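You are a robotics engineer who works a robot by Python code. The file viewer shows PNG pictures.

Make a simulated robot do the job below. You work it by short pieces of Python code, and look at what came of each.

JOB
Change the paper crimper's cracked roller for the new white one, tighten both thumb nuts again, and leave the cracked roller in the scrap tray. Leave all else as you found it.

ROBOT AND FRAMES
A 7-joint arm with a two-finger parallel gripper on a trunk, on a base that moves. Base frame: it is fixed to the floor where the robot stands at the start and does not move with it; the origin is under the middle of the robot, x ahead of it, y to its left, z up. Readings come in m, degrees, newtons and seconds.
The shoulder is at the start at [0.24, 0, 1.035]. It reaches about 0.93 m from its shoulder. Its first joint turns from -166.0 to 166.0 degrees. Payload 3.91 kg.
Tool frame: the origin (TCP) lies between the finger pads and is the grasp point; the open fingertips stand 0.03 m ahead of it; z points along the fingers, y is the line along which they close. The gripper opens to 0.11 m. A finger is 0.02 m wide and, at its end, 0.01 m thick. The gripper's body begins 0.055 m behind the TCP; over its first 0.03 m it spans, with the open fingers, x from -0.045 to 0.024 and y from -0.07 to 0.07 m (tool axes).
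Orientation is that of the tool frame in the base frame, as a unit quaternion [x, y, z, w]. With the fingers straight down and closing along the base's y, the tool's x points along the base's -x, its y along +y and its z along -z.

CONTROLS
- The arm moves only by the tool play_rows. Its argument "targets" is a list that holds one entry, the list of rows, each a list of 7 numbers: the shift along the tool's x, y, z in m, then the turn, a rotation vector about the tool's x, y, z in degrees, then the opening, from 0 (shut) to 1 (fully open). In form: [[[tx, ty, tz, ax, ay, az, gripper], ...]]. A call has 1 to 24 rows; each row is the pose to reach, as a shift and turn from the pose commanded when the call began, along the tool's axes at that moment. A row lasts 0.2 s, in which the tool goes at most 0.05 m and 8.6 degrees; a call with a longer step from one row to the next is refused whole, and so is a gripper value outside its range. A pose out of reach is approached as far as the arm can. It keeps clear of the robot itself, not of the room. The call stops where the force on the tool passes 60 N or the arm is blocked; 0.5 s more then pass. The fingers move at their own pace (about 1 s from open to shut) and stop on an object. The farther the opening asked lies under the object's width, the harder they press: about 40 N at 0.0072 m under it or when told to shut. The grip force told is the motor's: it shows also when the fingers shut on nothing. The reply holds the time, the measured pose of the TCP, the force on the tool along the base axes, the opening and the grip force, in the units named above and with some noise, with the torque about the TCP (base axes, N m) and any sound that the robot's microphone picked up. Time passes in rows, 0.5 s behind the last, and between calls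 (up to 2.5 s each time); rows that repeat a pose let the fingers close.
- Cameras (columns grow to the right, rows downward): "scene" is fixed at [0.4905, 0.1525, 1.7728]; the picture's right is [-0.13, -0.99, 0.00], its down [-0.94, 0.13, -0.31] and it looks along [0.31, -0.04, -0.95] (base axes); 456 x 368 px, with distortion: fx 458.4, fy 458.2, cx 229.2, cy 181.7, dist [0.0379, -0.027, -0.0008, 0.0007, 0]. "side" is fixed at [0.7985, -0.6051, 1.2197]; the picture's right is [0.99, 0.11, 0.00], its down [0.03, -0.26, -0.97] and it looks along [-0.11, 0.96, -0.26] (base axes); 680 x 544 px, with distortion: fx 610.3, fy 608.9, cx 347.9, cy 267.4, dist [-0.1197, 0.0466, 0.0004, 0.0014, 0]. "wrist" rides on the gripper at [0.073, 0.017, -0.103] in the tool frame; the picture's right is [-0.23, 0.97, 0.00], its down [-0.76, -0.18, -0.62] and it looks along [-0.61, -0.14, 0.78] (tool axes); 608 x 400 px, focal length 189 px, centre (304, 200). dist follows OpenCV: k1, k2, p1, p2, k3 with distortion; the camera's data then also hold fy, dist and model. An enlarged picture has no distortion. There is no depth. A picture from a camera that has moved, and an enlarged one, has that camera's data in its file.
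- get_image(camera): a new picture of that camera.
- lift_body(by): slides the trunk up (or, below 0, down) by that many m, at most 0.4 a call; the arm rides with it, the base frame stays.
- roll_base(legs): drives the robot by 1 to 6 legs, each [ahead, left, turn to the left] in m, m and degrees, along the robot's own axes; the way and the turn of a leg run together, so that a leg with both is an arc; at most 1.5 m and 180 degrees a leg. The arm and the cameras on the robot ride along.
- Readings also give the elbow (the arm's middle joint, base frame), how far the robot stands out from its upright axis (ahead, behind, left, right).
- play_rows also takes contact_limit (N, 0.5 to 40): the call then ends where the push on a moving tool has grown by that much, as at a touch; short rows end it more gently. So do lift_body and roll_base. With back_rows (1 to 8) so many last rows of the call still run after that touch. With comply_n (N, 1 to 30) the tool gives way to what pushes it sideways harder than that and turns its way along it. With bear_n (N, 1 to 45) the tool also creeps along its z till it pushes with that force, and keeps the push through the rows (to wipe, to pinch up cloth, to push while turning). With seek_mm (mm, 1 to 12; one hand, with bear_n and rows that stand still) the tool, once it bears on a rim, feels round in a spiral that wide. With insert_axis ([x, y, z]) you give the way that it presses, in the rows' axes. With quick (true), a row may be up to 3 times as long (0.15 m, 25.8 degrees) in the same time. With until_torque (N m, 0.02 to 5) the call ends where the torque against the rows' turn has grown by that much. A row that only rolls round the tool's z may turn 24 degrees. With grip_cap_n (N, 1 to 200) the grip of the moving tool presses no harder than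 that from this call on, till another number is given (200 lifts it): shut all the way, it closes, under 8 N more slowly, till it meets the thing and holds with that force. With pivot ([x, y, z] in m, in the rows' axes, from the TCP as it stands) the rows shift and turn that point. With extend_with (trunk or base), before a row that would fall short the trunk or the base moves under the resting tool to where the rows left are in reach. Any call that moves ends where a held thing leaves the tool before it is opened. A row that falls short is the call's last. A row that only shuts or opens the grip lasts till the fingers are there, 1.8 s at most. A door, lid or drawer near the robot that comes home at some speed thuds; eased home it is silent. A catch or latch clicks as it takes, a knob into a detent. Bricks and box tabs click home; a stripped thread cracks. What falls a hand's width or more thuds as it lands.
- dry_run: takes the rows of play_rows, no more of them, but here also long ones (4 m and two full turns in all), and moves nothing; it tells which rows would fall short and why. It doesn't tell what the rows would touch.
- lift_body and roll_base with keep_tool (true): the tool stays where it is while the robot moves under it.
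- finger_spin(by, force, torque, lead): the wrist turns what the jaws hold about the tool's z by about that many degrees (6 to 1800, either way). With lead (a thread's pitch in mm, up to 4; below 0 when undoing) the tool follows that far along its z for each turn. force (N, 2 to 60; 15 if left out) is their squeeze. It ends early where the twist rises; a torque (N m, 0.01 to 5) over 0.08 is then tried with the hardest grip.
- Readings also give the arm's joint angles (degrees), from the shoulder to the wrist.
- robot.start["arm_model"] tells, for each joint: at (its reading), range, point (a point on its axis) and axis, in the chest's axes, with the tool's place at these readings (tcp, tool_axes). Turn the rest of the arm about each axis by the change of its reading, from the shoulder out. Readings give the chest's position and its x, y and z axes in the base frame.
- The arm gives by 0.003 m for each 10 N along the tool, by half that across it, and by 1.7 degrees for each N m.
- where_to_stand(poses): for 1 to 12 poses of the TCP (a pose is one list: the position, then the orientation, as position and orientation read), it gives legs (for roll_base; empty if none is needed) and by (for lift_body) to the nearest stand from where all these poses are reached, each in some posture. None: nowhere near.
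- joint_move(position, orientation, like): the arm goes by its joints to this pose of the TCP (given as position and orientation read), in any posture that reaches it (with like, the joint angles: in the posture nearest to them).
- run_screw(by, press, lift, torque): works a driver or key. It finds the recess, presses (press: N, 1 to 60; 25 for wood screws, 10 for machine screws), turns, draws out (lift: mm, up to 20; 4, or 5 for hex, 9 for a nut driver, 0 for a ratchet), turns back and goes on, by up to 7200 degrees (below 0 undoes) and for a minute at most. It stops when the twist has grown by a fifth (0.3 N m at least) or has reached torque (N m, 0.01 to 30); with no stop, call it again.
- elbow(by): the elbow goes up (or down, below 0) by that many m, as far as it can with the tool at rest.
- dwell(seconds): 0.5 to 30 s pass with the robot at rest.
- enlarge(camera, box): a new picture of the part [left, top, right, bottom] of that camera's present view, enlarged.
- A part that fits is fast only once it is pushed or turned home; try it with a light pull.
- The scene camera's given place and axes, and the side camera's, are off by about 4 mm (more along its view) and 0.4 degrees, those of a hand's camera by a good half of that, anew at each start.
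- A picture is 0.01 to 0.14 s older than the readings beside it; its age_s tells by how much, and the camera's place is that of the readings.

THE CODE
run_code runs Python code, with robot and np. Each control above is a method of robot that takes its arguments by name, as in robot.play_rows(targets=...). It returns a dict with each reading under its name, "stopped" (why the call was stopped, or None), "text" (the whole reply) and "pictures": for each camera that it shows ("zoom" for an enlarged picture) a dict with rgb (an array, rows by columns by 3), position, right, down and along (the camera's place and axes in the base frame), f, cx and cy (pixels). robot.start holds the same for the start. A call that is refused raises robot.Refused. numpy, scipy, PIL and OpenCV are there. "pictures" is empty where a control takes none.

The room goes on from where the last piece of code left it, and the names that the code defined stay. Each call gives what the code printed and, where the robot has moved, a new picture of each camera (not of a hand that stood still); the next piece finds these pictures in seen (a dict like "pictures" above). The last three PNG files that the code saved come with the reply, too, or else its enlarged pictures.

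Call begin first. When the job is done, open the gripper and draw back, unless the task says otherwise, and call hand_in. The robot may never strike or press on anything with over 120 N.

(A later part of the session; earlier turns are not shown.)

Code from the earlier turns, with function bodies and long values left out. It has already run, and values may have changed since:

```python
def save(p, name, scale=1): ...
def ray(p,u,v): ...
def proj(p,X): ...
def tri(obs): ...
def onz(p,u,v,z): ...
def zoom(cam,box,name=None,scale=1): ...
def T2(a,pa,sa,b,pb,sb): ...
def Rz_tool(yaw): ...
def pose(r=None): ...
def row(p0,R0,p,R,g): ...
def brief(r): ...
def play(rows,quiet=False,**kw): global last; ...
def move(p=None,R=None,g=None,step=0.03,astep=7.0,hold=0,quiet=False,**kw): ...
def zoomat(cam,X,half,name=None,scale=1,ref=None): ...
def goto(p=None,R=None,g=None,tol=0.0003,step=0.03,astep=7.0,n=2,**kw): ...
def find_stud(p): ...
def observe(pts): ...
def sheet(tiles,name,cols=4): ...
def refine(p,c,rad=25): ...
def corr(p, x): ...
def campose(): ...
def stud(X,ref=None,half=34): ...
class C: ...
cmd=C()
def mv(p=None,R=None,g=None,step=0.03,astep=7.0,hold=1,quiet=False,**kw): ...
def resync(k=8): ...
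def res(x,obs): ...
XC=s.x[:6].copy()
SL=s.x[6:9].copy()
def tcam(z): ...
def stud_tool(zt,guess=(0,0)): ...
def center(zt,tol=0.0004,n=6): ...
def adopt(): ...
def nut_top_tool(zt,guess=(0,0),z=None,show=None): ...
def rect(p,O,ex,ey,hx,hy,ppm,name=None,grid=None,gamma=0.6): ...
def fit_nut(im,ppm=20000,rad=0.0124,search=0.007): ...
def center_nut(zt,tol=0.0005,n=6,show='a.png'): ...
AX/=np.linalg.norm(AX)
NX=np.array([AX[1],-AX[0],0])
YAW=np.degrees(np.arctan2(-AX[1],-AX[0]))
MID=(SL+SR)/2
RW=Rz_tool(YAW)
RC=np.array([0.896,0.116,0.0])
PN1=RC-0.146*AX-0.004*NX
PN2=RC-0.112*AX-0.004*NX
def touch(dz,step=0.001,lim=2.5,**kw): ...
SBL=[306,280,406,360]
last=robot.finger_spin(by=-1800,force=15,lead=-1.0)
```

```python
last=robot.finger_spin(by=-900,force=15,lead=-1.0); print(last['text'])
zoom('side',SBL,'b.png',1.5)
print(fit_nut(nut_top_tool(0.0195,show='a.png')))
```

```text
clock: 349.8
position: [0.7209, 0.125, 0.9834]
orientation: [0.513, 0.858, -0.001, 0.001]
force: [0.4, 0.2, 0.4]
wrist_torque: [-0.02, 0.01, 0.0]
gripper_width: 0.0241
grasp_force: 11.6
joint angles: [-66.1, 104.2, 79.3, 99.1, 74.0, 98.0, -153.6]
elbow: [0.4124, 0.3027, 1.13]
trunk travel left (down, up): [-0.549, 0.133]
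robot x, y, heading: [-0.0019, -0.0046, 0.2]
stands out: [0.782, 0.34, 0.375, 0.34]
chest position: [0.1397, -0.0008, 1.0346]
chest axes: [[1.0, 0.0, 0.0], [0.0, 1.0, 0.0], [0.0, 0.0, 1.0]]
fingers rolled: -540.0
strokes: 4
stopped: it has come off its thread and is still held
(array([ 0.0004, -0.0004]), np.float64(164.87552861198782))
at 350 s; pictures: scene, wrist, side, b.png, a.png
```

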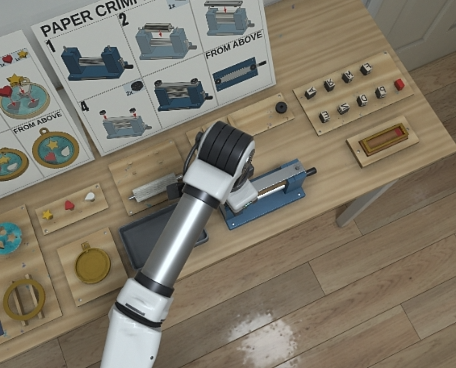

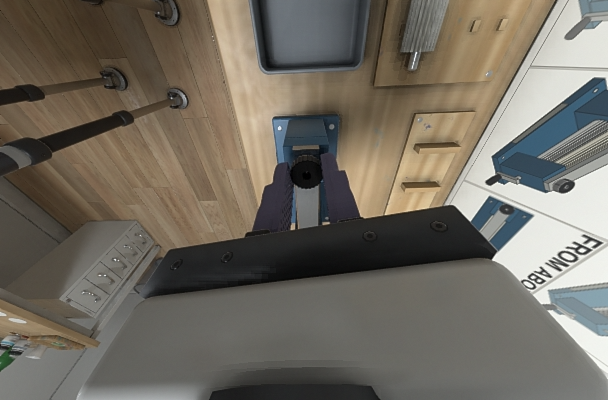

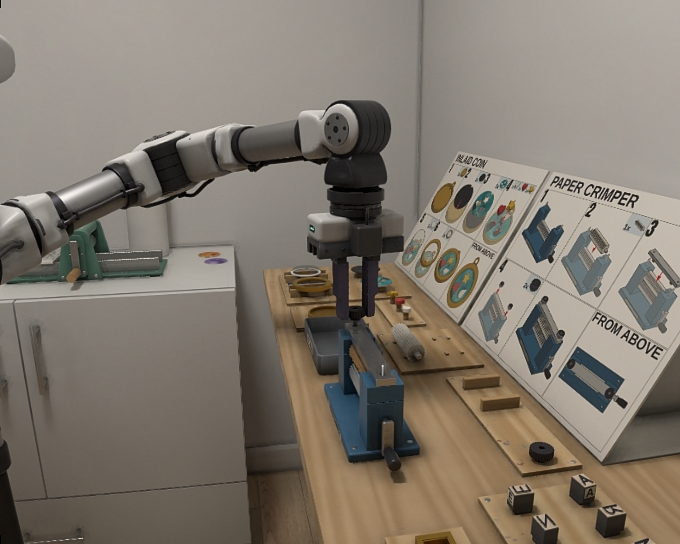

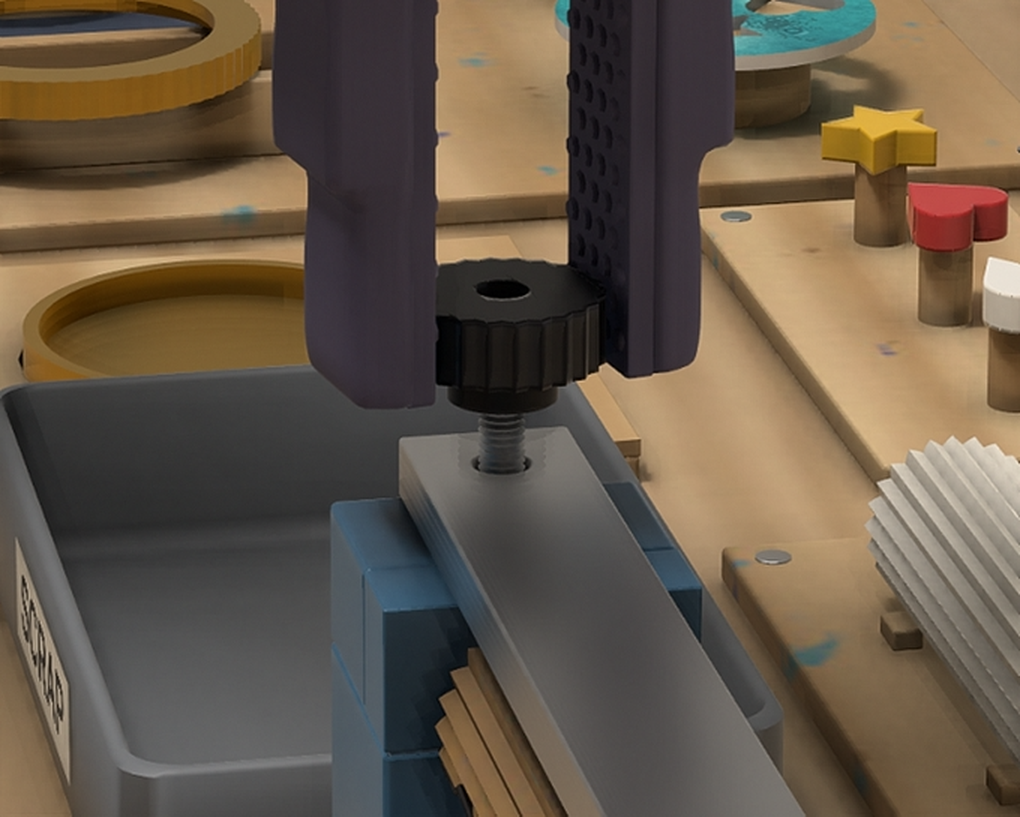

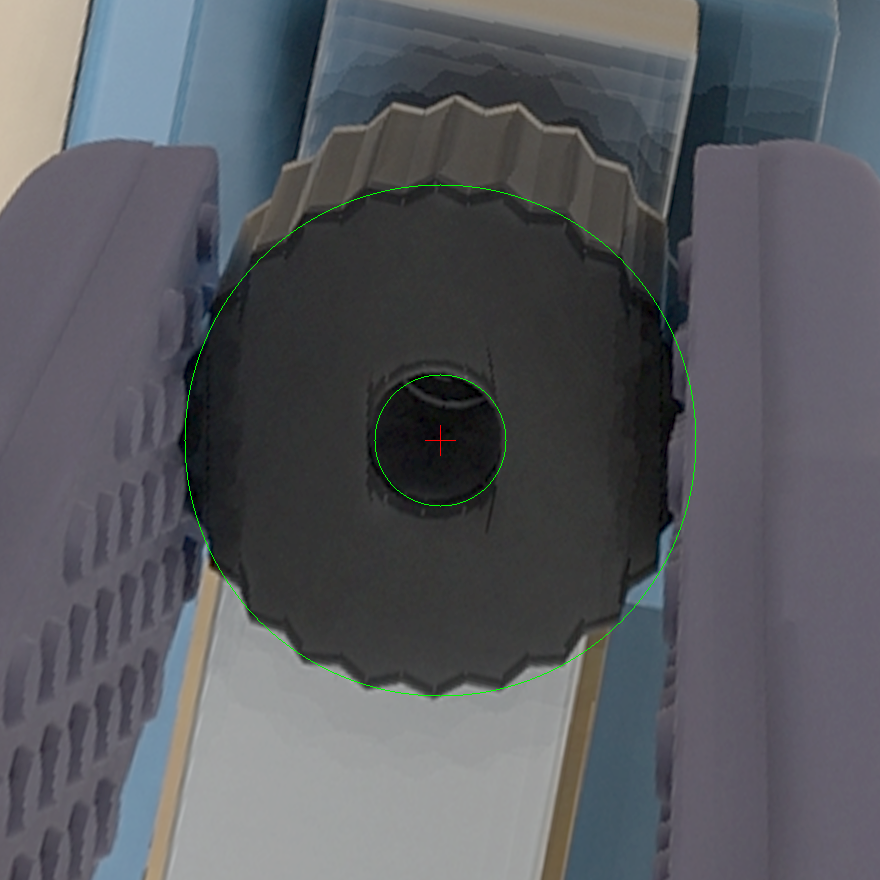

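```python
cmd.p=np.array([SL[0],SL[1],0.9838]); cmd.R=pose()[1]; cmd.errs=[]
r=mv(cmd.p+[0,0,0.015],g=0.0,step=0.003,grip_cap_n=15)
r=mv(cmd.p+[0,0,0.02],step=0.01)
r=mv(R=Rz_tool(YAW+90)); r=mv(R=RW)
resync(4)
r=mv([PN2[0],PN2[1],1.01],RW,step=0.02)
r=mv([PN2[0],PN2[1],0.92],RW,step=0.015)
r=mv([PN2[0],PN2[1],0.905],RW,step=0.01)
zoom('wrist',[230,90,382,190],'b.png',1.5)
zoom('side',[470,390,620,510],'c.png',1.5)
```

```text
t 351.2 pos [0.7231 0.1246 0.9982] yaw 118.25 z [ 0.0007 -0.0027 -1.    ] F [0.3, -0.2, -0.2] T [0.02, -0.02, 0.03] w 0.0241 gf 12.0 stop None 
   read-cmd mm [ 1.8 -0.1 -0.6] deg [0. 0. 0.]
t 352.3 pos [0.7193 0.1236 1.0196] yaw 118.25 z [ 0.0007 -0.0027 -1.    ] F [0.8, 0.0, -0.3] T [-0.02, 0.0, -0.01] w 0.0241 gf 11.9 stop None 
   read-cmd mm [-2.  -1.1  0.8] deg [0. 0. 0.]
t 355.7 pos [0.7206 0.1248 1.0176] yaw 17.36 z [-0.0046  0.0033 -1.    ] F [-1.5, 0.4, 0.3] T [0.0, 0.04, -0.01] w 0.0241 gf 11.5 stop None 
   read-cmd mm [-0.7  0.1 -1.2] deg [ 0.19  0.26 -0.12]
t 358.7 pos [0.7191 0.1247 1.0185] yaw -72.75 z [-0.0016  0.0012 -1.    ] F [-0.1, 0.9, -0.5] T [0.01, -0.01, 0.01] w 0.0241 gf 12.0 stop None 
   read-cmd mm [-2.2  0.  -0.3] deg [ 0.07  0.09 -0.24]
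resync [-0.81 -0.24 -0.32] [ 0.06  0.09 -0.09]
t 361.6 pos [0.9264 0.007  1.0094] yaw -72.59 z [-0.0016  0.0012 -1.    ] F [-0.5, 0.6, -0.7] T [0.0, 0.01, 0.02] w 0.0241 gf 11.7 stop None 
   read-cmd mm [ 0.6 -1.  -0.6] deg [ 0.07  0.09 -0.08]
t 363.1 pos [0.9284 0.0079 0.918 ] yaw -72.59 z [-0.0012 -0.0016 -1.    ] F [-0.1, -0.4, -1.2] T [-0.02, -0.02, 0.04] w 0.0241 gf 12.1 stop None 
   read-cmd mm [ 2.6 -0.1 -2. ] deg [-0.09  0.07 -0.08]
t 364.1 pos [0.9262 0.0089 0.9033] yaw -72.59 z [-0.0012 -0.0016 -1.    ] F [0.0, -0.2, 0.1] T [-0.02, -0.01, 0.0] w 0.0241 gf 11.8 stop None 
   read-cmd mm [ 0.4  0.9 -1.7] deg [-0.09  0.07 -0.08]
at 364 s; pictures: scene, wrist, side, b.png, c.png
```

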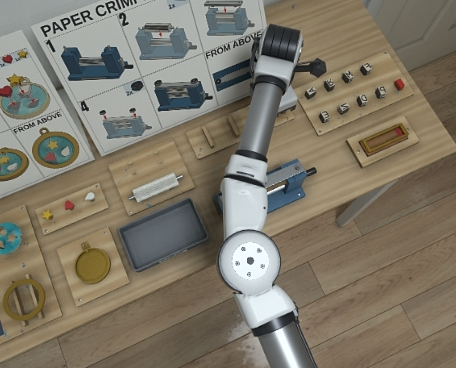

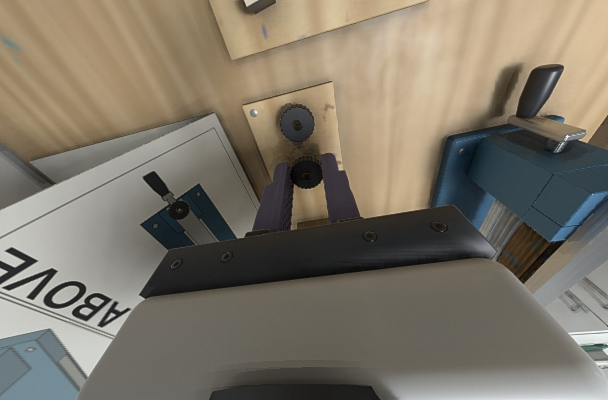

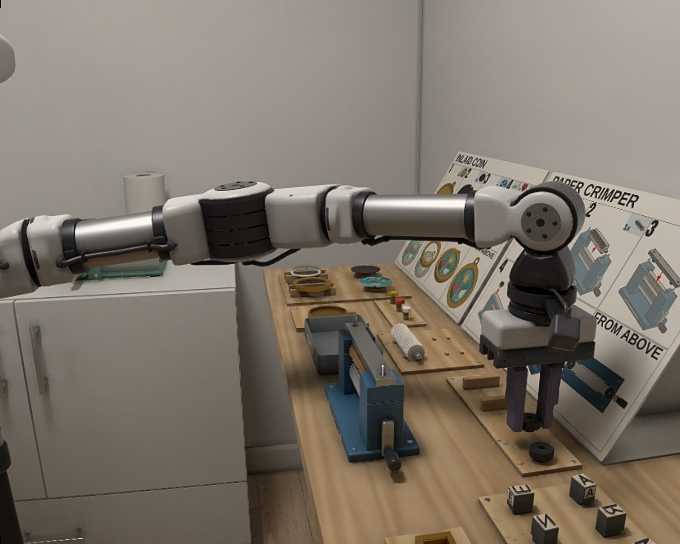

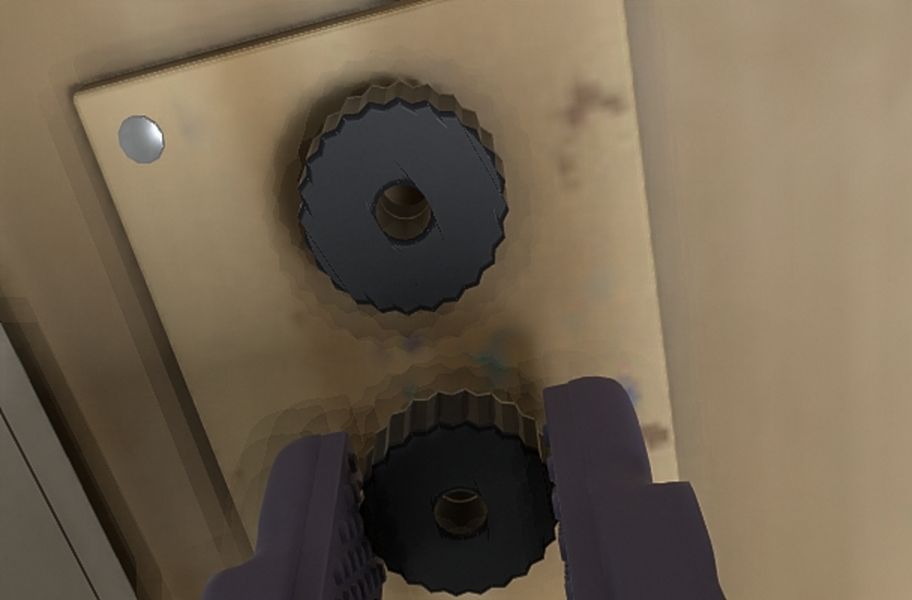

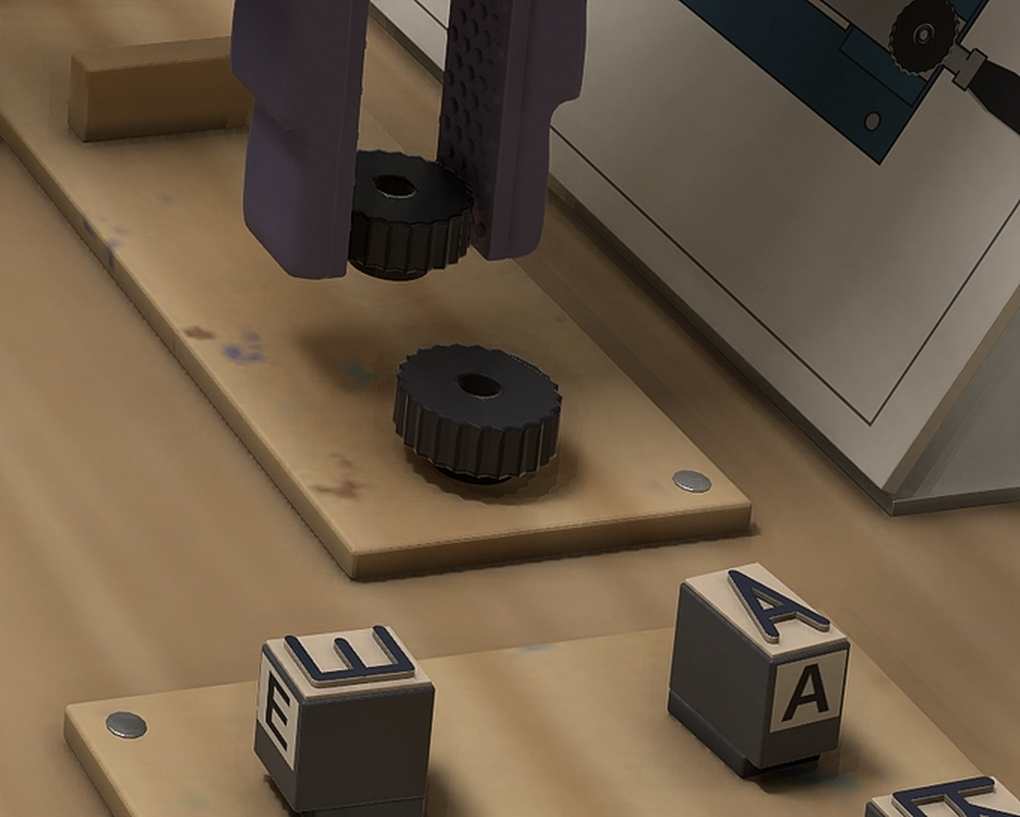

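```python
resync(3)
mv([PN2[0],PN2[1],0.893],RW,step=0.005)
r=touch(-0.016)
mv(g=0.33,hold=4)
mv(cmd.p+[0,0,0.03],step=0.01)
zoom('side',[470,390,620,510],'c.png',1.5)
mv([PN2[0],PN2[1],1.01],RW,step=0.015)
mv([MID[0],MID[1],1.01],RW,step=0.02)
mv([MID[0],MID[1],0.995],RW,step=0.01)
resync(3)
D4=zoom('side',[320,300,440,396],'b.png',1.5)
W4=zoom('wrist',[140,0,475,220])
cw=corr(W4,XC)
def rectw(z,O,hx,hy,ppm,name,grid=0.01): return rect(corr(z,XC),O,-NX,AX,hx,hy,ppm,name,grid)
rectw(W4,[MID[0],MID[1],0.941],0.05,0.1,5000,'a.png');
```

```text
resync [ 1.16 -0.04 -1.43] [-0.04  0.08 -0.08]
t 365.2 pos [0.9261 0.0079 0.8949] yaw -72.59 z [-0.0012 -0.0016 -1.    ] F [-0.1, 1.1, -0.6] T [0.01, 0.0, 0.0] w 0.0241 gf 12.2 stop None 
   read-cmd mm [ 0.3 -0.1  1.9] deg [-0.09  0.07 -0.08]
t 368.3 pos [0.9247 0.0093 0.8842] yaw -72.59 z [-0.0012 -0.0016 -1.    ] F [-0.9, 0.4, 0.3] T [0.0, -0.02, -0.03] w 0.0241 gf 11.5 stop stopped in row 13: the force on the tool changed by as much as was asked; the commanded pose now lies on the row's line, as far along as the tool got 
t 369.7 pos [0.926  0.0087 0.8857] yaw -72.59 z [-0.0012 -0.0016 -1.    ] F [0.3, -0.1, -0.9] T [0.02, 0.02, -0.01] w 0.0363 gf 0.1 stop None 
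   read-cmd mm [0.2 0.7 1.5] deg [-0.09  0.07 -0.08]
t 370.7 pos [0.9255 0.0084 0.915 ] yaw -72.59 z [-0.0012 -0.0016 -1.    ] F [-0.4, -0.9, 1.0] T [-0.05, -0.02, 0.02] w 0.0363 gf 0.1 stop None 
   read-cmd mm [-0.3  0.4  0.8] deg [-0.09  0.07 -0.08]
t 372.6 pos [0.9257 0.0088 1.0101] yaw -72.59 z [-0.0012 -0.0016 -1.    ] F [-0.2, 0.5, -0.5] T [0.0, 0.0, 0.0] w 0.0363 gf 0.0 stop None 
   read-cmd mm [-0.1  0.8  0.1] deg [-0.09  0.07 -0.08]
t 375.2 pos [0.7445 0.0516 1.0095] yaw -72.59 z [-0.0012 -0.0016 -1.    ] F [-0.3, -0.3, 0.9] T [0.02, 0.01, -0.02] w 0.0363 gf 0.1 stop None 
   read-cmd mm [ 0.9 -2.3 -0.5] deg [-0.09  0.07 -0.08]
t 376.0 pos [0.7444 0.0539 0.9952] yaw -72.59 z [-0.0016  0.0012 -1.    ] F [0.3, -0.3, -0.1] T [0.01, -0.03, 0.0] w 0.0363 gf 0.0 stop None 
   read-cmd mm [0.8 0.  0.2] deg [ 0.07  0.09 -0.08]
resync [ 0.49 -0.46 -0.07] [-0.04  0.08 -0.08]
at 376 s; pictures: scene, wrist, side, c.png, b.png, a.png
```

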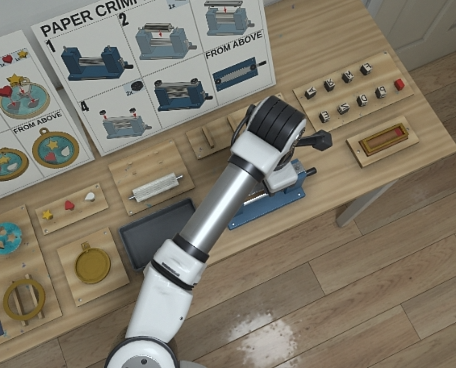

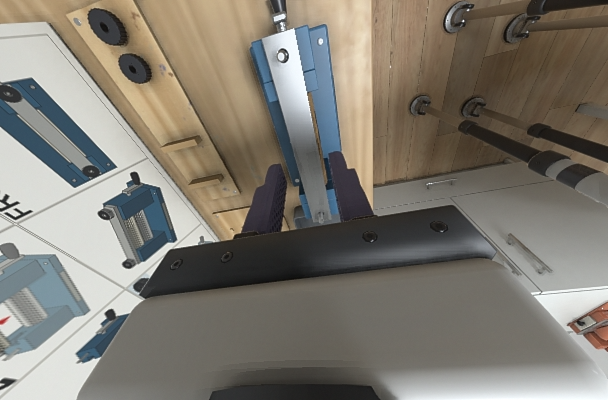

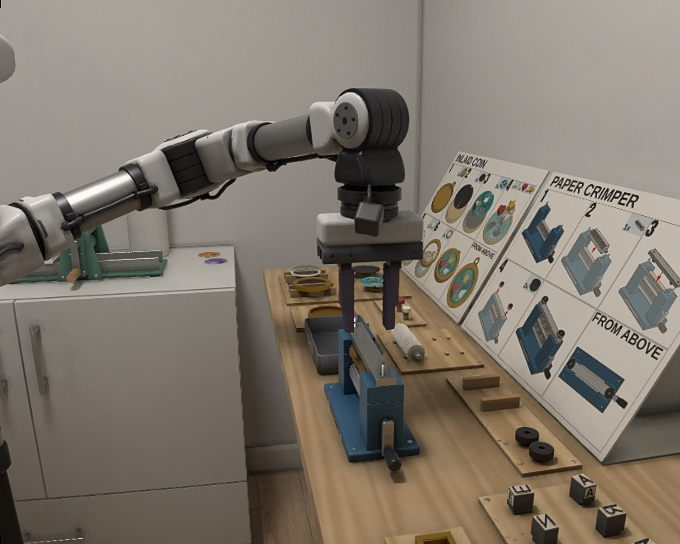

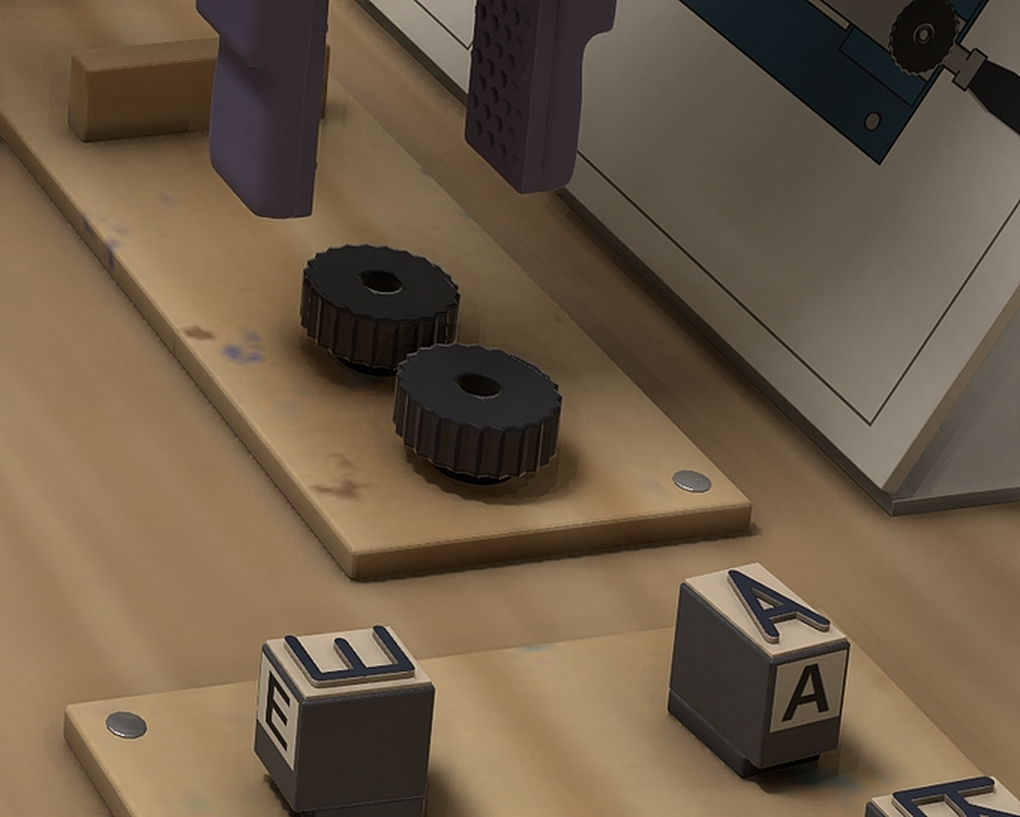

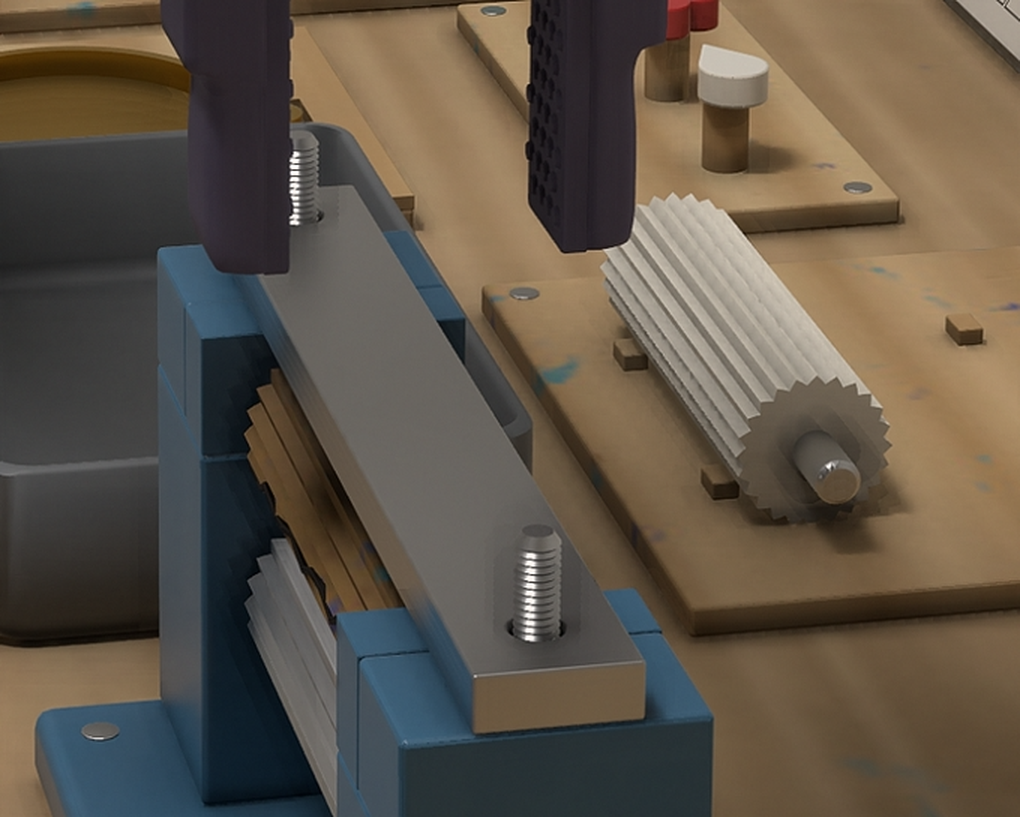

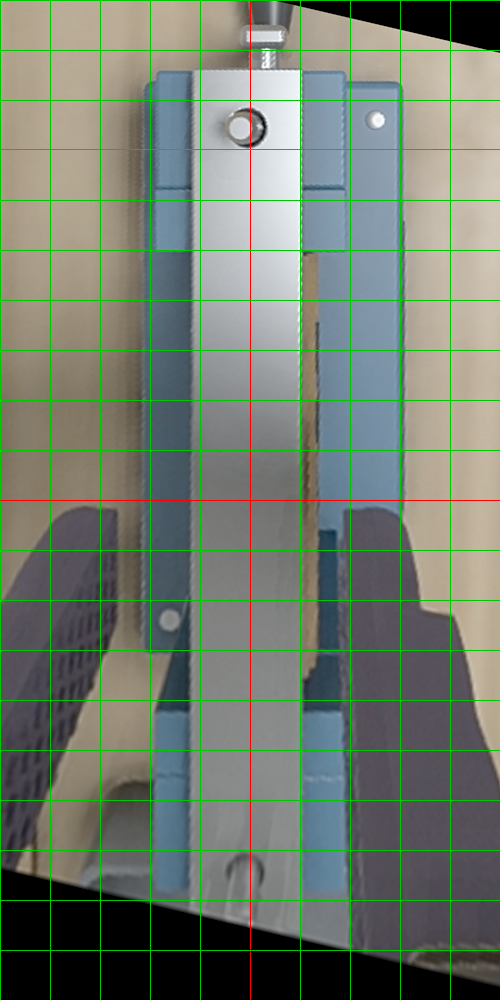

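```python
r=mv([MID[0],MID[1],0.975],RW,step=0.01)
r=mv([MID[0],MID[1],0.962],RW,step=0.003,hold=2,contact_limit=4)
def toolview(zt,hx,hy,ppm,name,O=(0,0),grid=0.005,box=None):
    ref=robot.get_image(camera='wrist')['pictures']['wrist']
    if box is None:
        uv=np.array([proj(tcam(ref),[O[0]+sx*hy,O[1]+sy*hx,zt]) for sx in(-1,1) for sy in(-1,1)])
        lo=np.maximum(uv.min(0),0); hi=np.minimum(uv.max(0),[608,400]); box=[lo[0],lo[1],hi[0],hi[1]]
    z=zoom('wrist',box)
    im=rect(tcam(z),[O[0],O[1],zt],[0,1,0],[-1,0,0],hx,hy,ppm,name,grid)
    return z,im
toolview(0.021,0.03,0.055,8000,'a.png',O=(0.04,0));
D4=zoom('side',[320,300,440,396],'b.png',1.5)
```

```text
t 376.7 pos [0.7444 0.0543 0.9733] yaw -72.59 z [-0.0016  0.0012 -1.    ] F [0.2, -0.3, 0.0] T [-0.04, 0.03, 0.01] w 0.0363 gf 0.0 stop None 
   read-cmd mm [ 0.8  0.4 -1.7] deg [ 0.07  0.09 -0.08]
t 378.3 pos [0.7445 0.0548 0.9619] yaw -72.59 z [-0.0012 -0.0016 -1.    ] F [-0.6, -0.5, 0.5] T [-0.01, 0.05, 0.02] w 0.0363 gf 0.0 stop None 
   read-cmd mm [ 0.9  0.9 -0.1] deg [-0.09  0.07 -0.08]
at 378 s; pictures: scene, wrist, side, a.png, b.png
```

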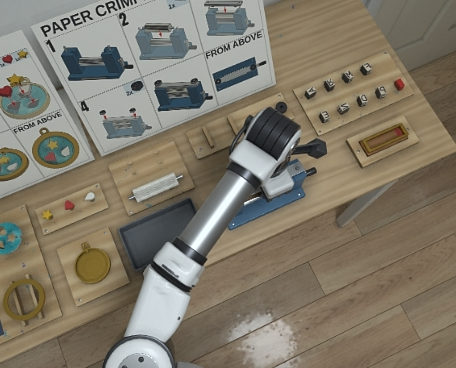

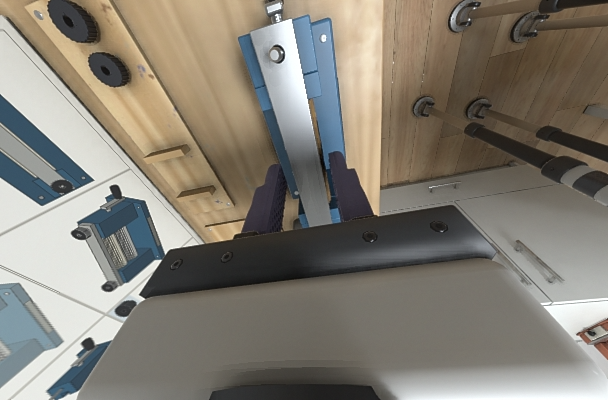

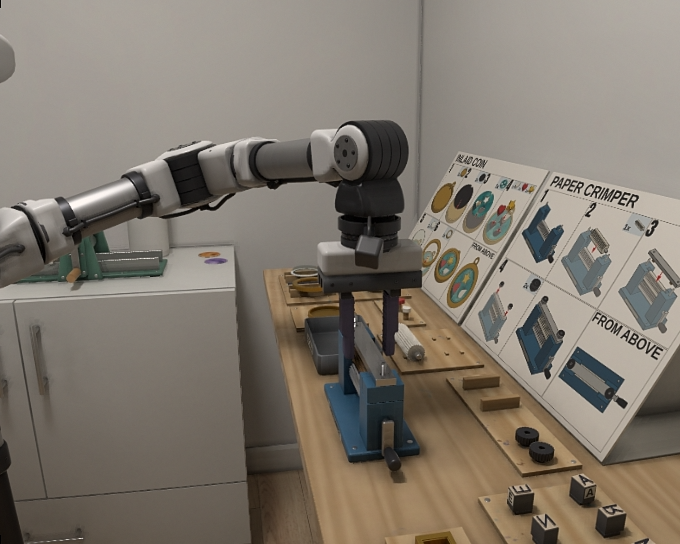

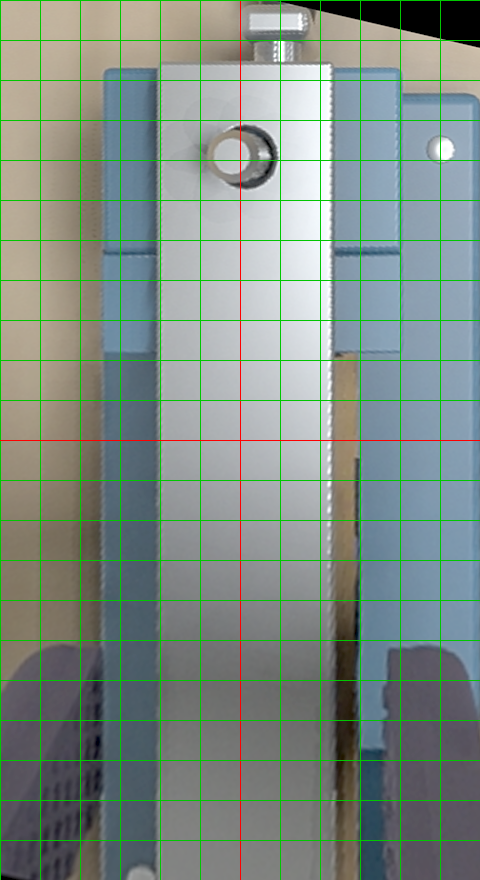

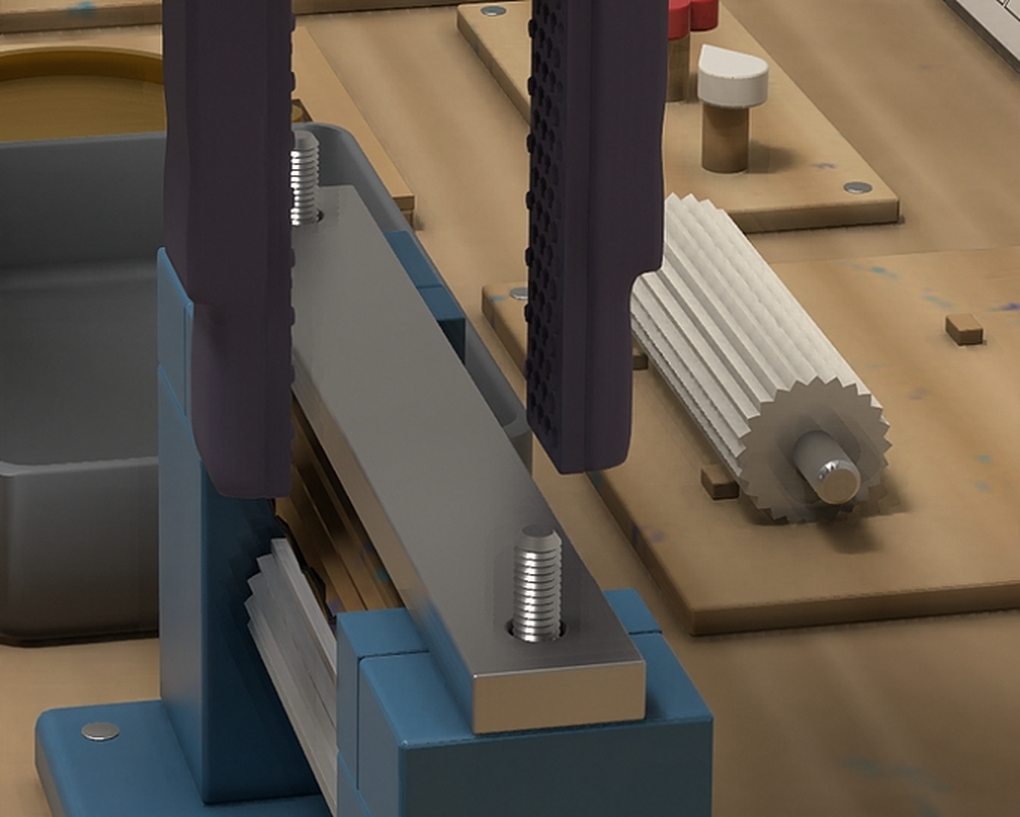

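```python
mv(cmd.p+cmd.R@np.array([0.001,0.0005,0]),hold=1)
mv(g=0.0,hold=6,grip_cap_n=35)
last=robot.dwell(seconds=1); brief(last)
BAR0,_=toolview(0.021,0.02,0.02,20000,'a.png',O=(0.074,0));
PB=cmd.p.copy()
r=mv(cmd.p+[0,0,0.012],step=0.002,contact_limit=10)
if not r['stopped']: r=mv(cmd.p+[0,0,0.022],step=0.003,contact_limit=10)
last=robot.dwell(seconds=1); print(last['text'])
BAR1,_=toolview(0.021,0.02,0.02,20000,'b.png',O=(0.074,0));
D5=zoom('side',[310,275,460,395],'c.png',1.5)
```

```text
t 378.8 pos [0.7441 0.0522 0.9621] yaw -72.59 z [-0.0012 -0.0016 -1.    ] F [0.5, 0.2, 0.5] T [-0.02, -0.01, 0.01] w 0.0363 gf 0.1 stop None 
   read-cmd mm [ 0.6 -0.6  0.1] deg [-0.09  0.07 -0.08]
t 381.6 pos [0.7441 0.0521 0.9622] yaw -72.34 z [ 0. -0. -1.] F [-0.2, 0.2, 1.1] T [-0.02, -0.03, -0.01] w 0.0215 gf 30.1 stop None 
   read-cmd mm [ 0.6 -0.7  0.2] deg [0.   0.   0.17]
t 382.6 pos [0.7441 0.0521 0.9622] yaw -72.34 z [ 0. -0. -1.] F [0.2, 0.3, 0.3] T [-0.01, 0.03, -0.03] w 0.0215 gf 30.8 stop None 
t 384.2 pos [0.743  0.0535 0.973 ] yaw -72.34 z [ 0. -0. -1.] F [-0.5, -0.2, -2.3] T [0.0, 0.01, -0.04] w 0.0215 gf 30.1 stop None 
   read-cmd mm [-0.5  0.7 -1. ] deg [0.   0.   0.17]
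t 386.3 pos [0.7426 0.0544 0.9952] yaw -72.34 z [ 0. -0. -1.] F [0.4, -0.3, -1.6] T [0.02, -0.01, 0.0] w 0.0215 gf 30.3 stop None 
   read-cmd mm [-0.9  1.6 -0.8] deg [0.   0.   0.17]
clock: 387.3
position: [0.7426, 0.0544, 0.9951]
orientation: [0.807, -0.59, 0.0, 0.0]
force: [-0.9, -0.4, -2.2]
mean force: [0.0, -0.16, -2.44]
wrist_torque: [-0.02, 0.0, -0.03]
gripper_width: 0.0215
grasp_force: 30.4
joint angles: [-56.4, 104.6, 78.5, 96.5, 74.0, 99.4, 29.4]
elbow: [0.459, 0.268, 1.1334]
trunk travel left (down, up): [-0.55, 0.133]
robot x, y, heading: [-0.0019, -0.0046, 0.2]
stands out: [0.803, 0.34, 0.34, 0.34]
chest position: [0.1402, -0.0004, 1.0341]
chest axes: [[1.0, 0.0, -0.0002], [0.0, 1.0, 0.0], [0.0002, 0.0, 1.0]]
at 387 s; pictures: scene, wrist, side, a.png, b.png, c.png
```

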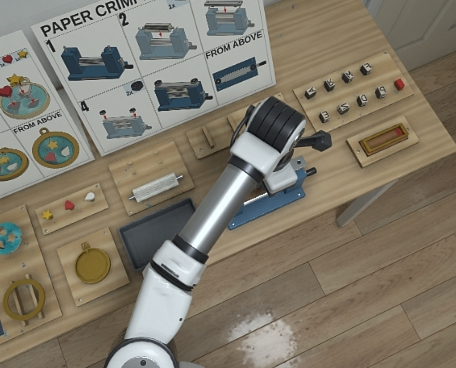

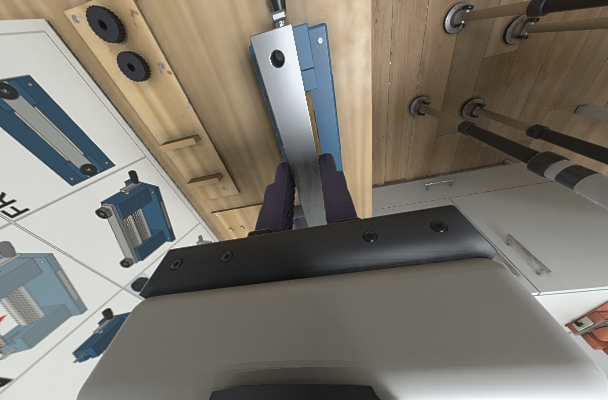

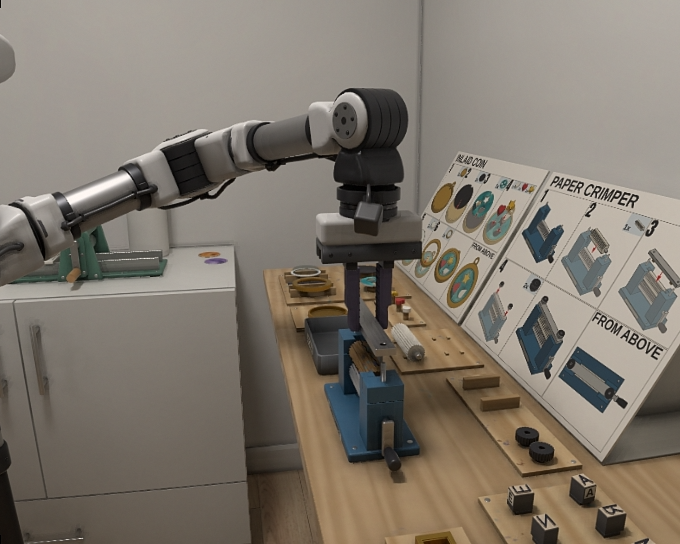

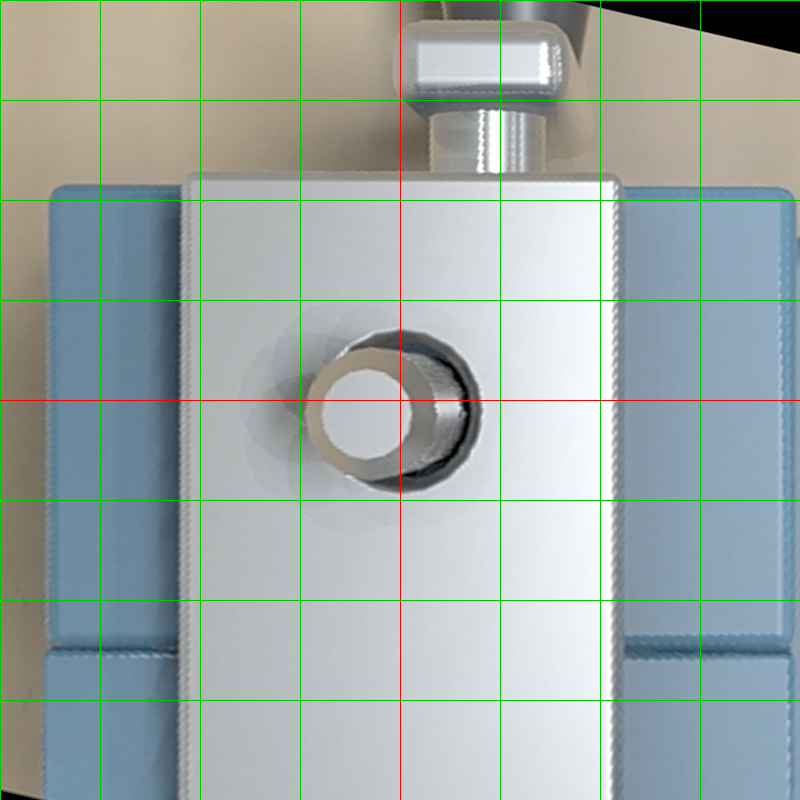

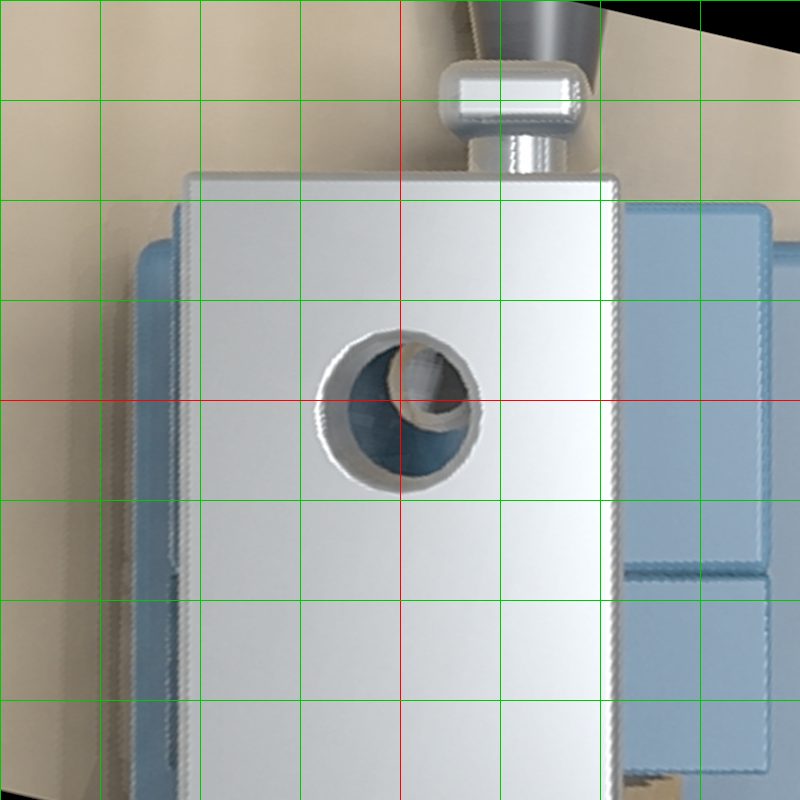

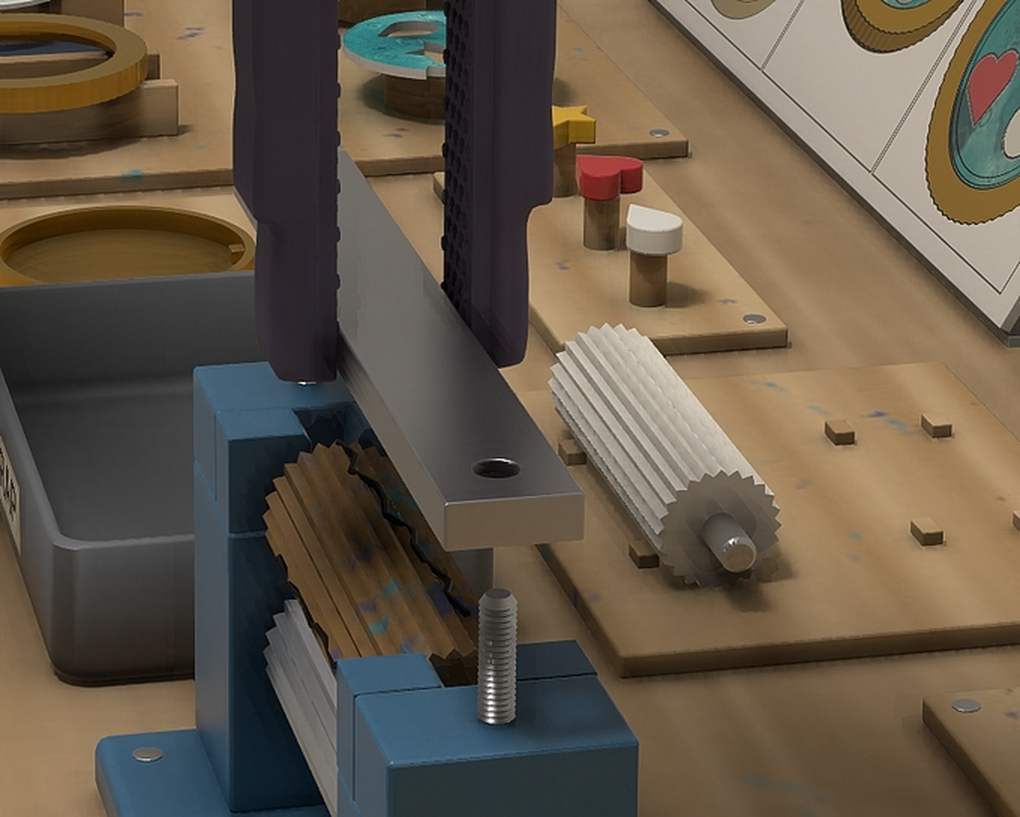

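```python
mv(cmd.p+[0,0,0.015],step=0.005)
mv([RC[0],RC[1],1.01],RW,step=0.015)
mv([RC[0],RC[1],0.925],RW,step=0.01)
W5=zoom('wrist',[140,0,475,220],'a.png',2)
rectw(W5,[RC[0],RC[1],0.866],0.05,0.13,4000,'b.png');
D5=zoom('side',[430,340,590,468],'c.png',1.5)
print(last['text'])
```

```text
t 388.3 pos [0.7428 0.0534 1.0109] yaw -72.34 z [ 0. -0. -1.] F [0.0, -0.5, -2.0] T [0.01, 0.01, -0.01] w 0.0215 gf 31.0 stop None 
   read-cmd mm [-0.7  0.6 -0.1] deg [0.   0.   0.17]
t 391.2 pos [0.8944 0.1164 1.012 ] yaw -72.34 z [-0.0004  0.0028 -1.    ] F [0.1, -0.4, -2.4] T [-0.02, -0.05, -0.01] w 0.0215 gf 30.4 stop None 
   read-cmd mm [-1.6  0.4  2. ] deg [0.16 0.02 0.17]
t 393.4 pos [0.8937 0.1171 0.924 ] yaw -72.34 z [-0.0004  0.0028 -1.    ] F [0.2, 0.1, -2.9] T [-0.01, 0.01, 0.01] w 0.0215 gf 30.3 stop None 
   read-cmd mm [-2.3  1.1 -1. ] deg [0.16 0.02 0.17]
clock: 393.4
position: [0.8937, 0.1171, 0.924]
orientation: [0.807, -0.59, -0.001, -0.001]
force: [0.2, 0.1, -2.9]
wrist_torque: [-0.01, 0.01, 0.01]
gripper_width: 0.0215
grasp_force: 30.3
joint angles: [-38.0, 98.5, 88.6, 55.2, 83.8, 96.0, 54.7]
elbow: [0.5424, 0.192, 1.0859]
joints allow a turn about the tool's z of: [110.0, -230.0]
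trunk travel left (down, up): [-0.55, 0.133]
robot x, y, heading: [-0.0019, -0.0046, 0.2]
stands out: [0.954, 0.34, 0.34, 0.34]
chest position: [0.1402, -0.0004, 1.0341]
chest axes: [[1.0, 0.0, -0.0001], [0.0, 1.0, 0.0], [0.0001, 0.0, 1.0]]
at 393 s; pictures: scene, wrist, side, a.png, b.png, c.png
```

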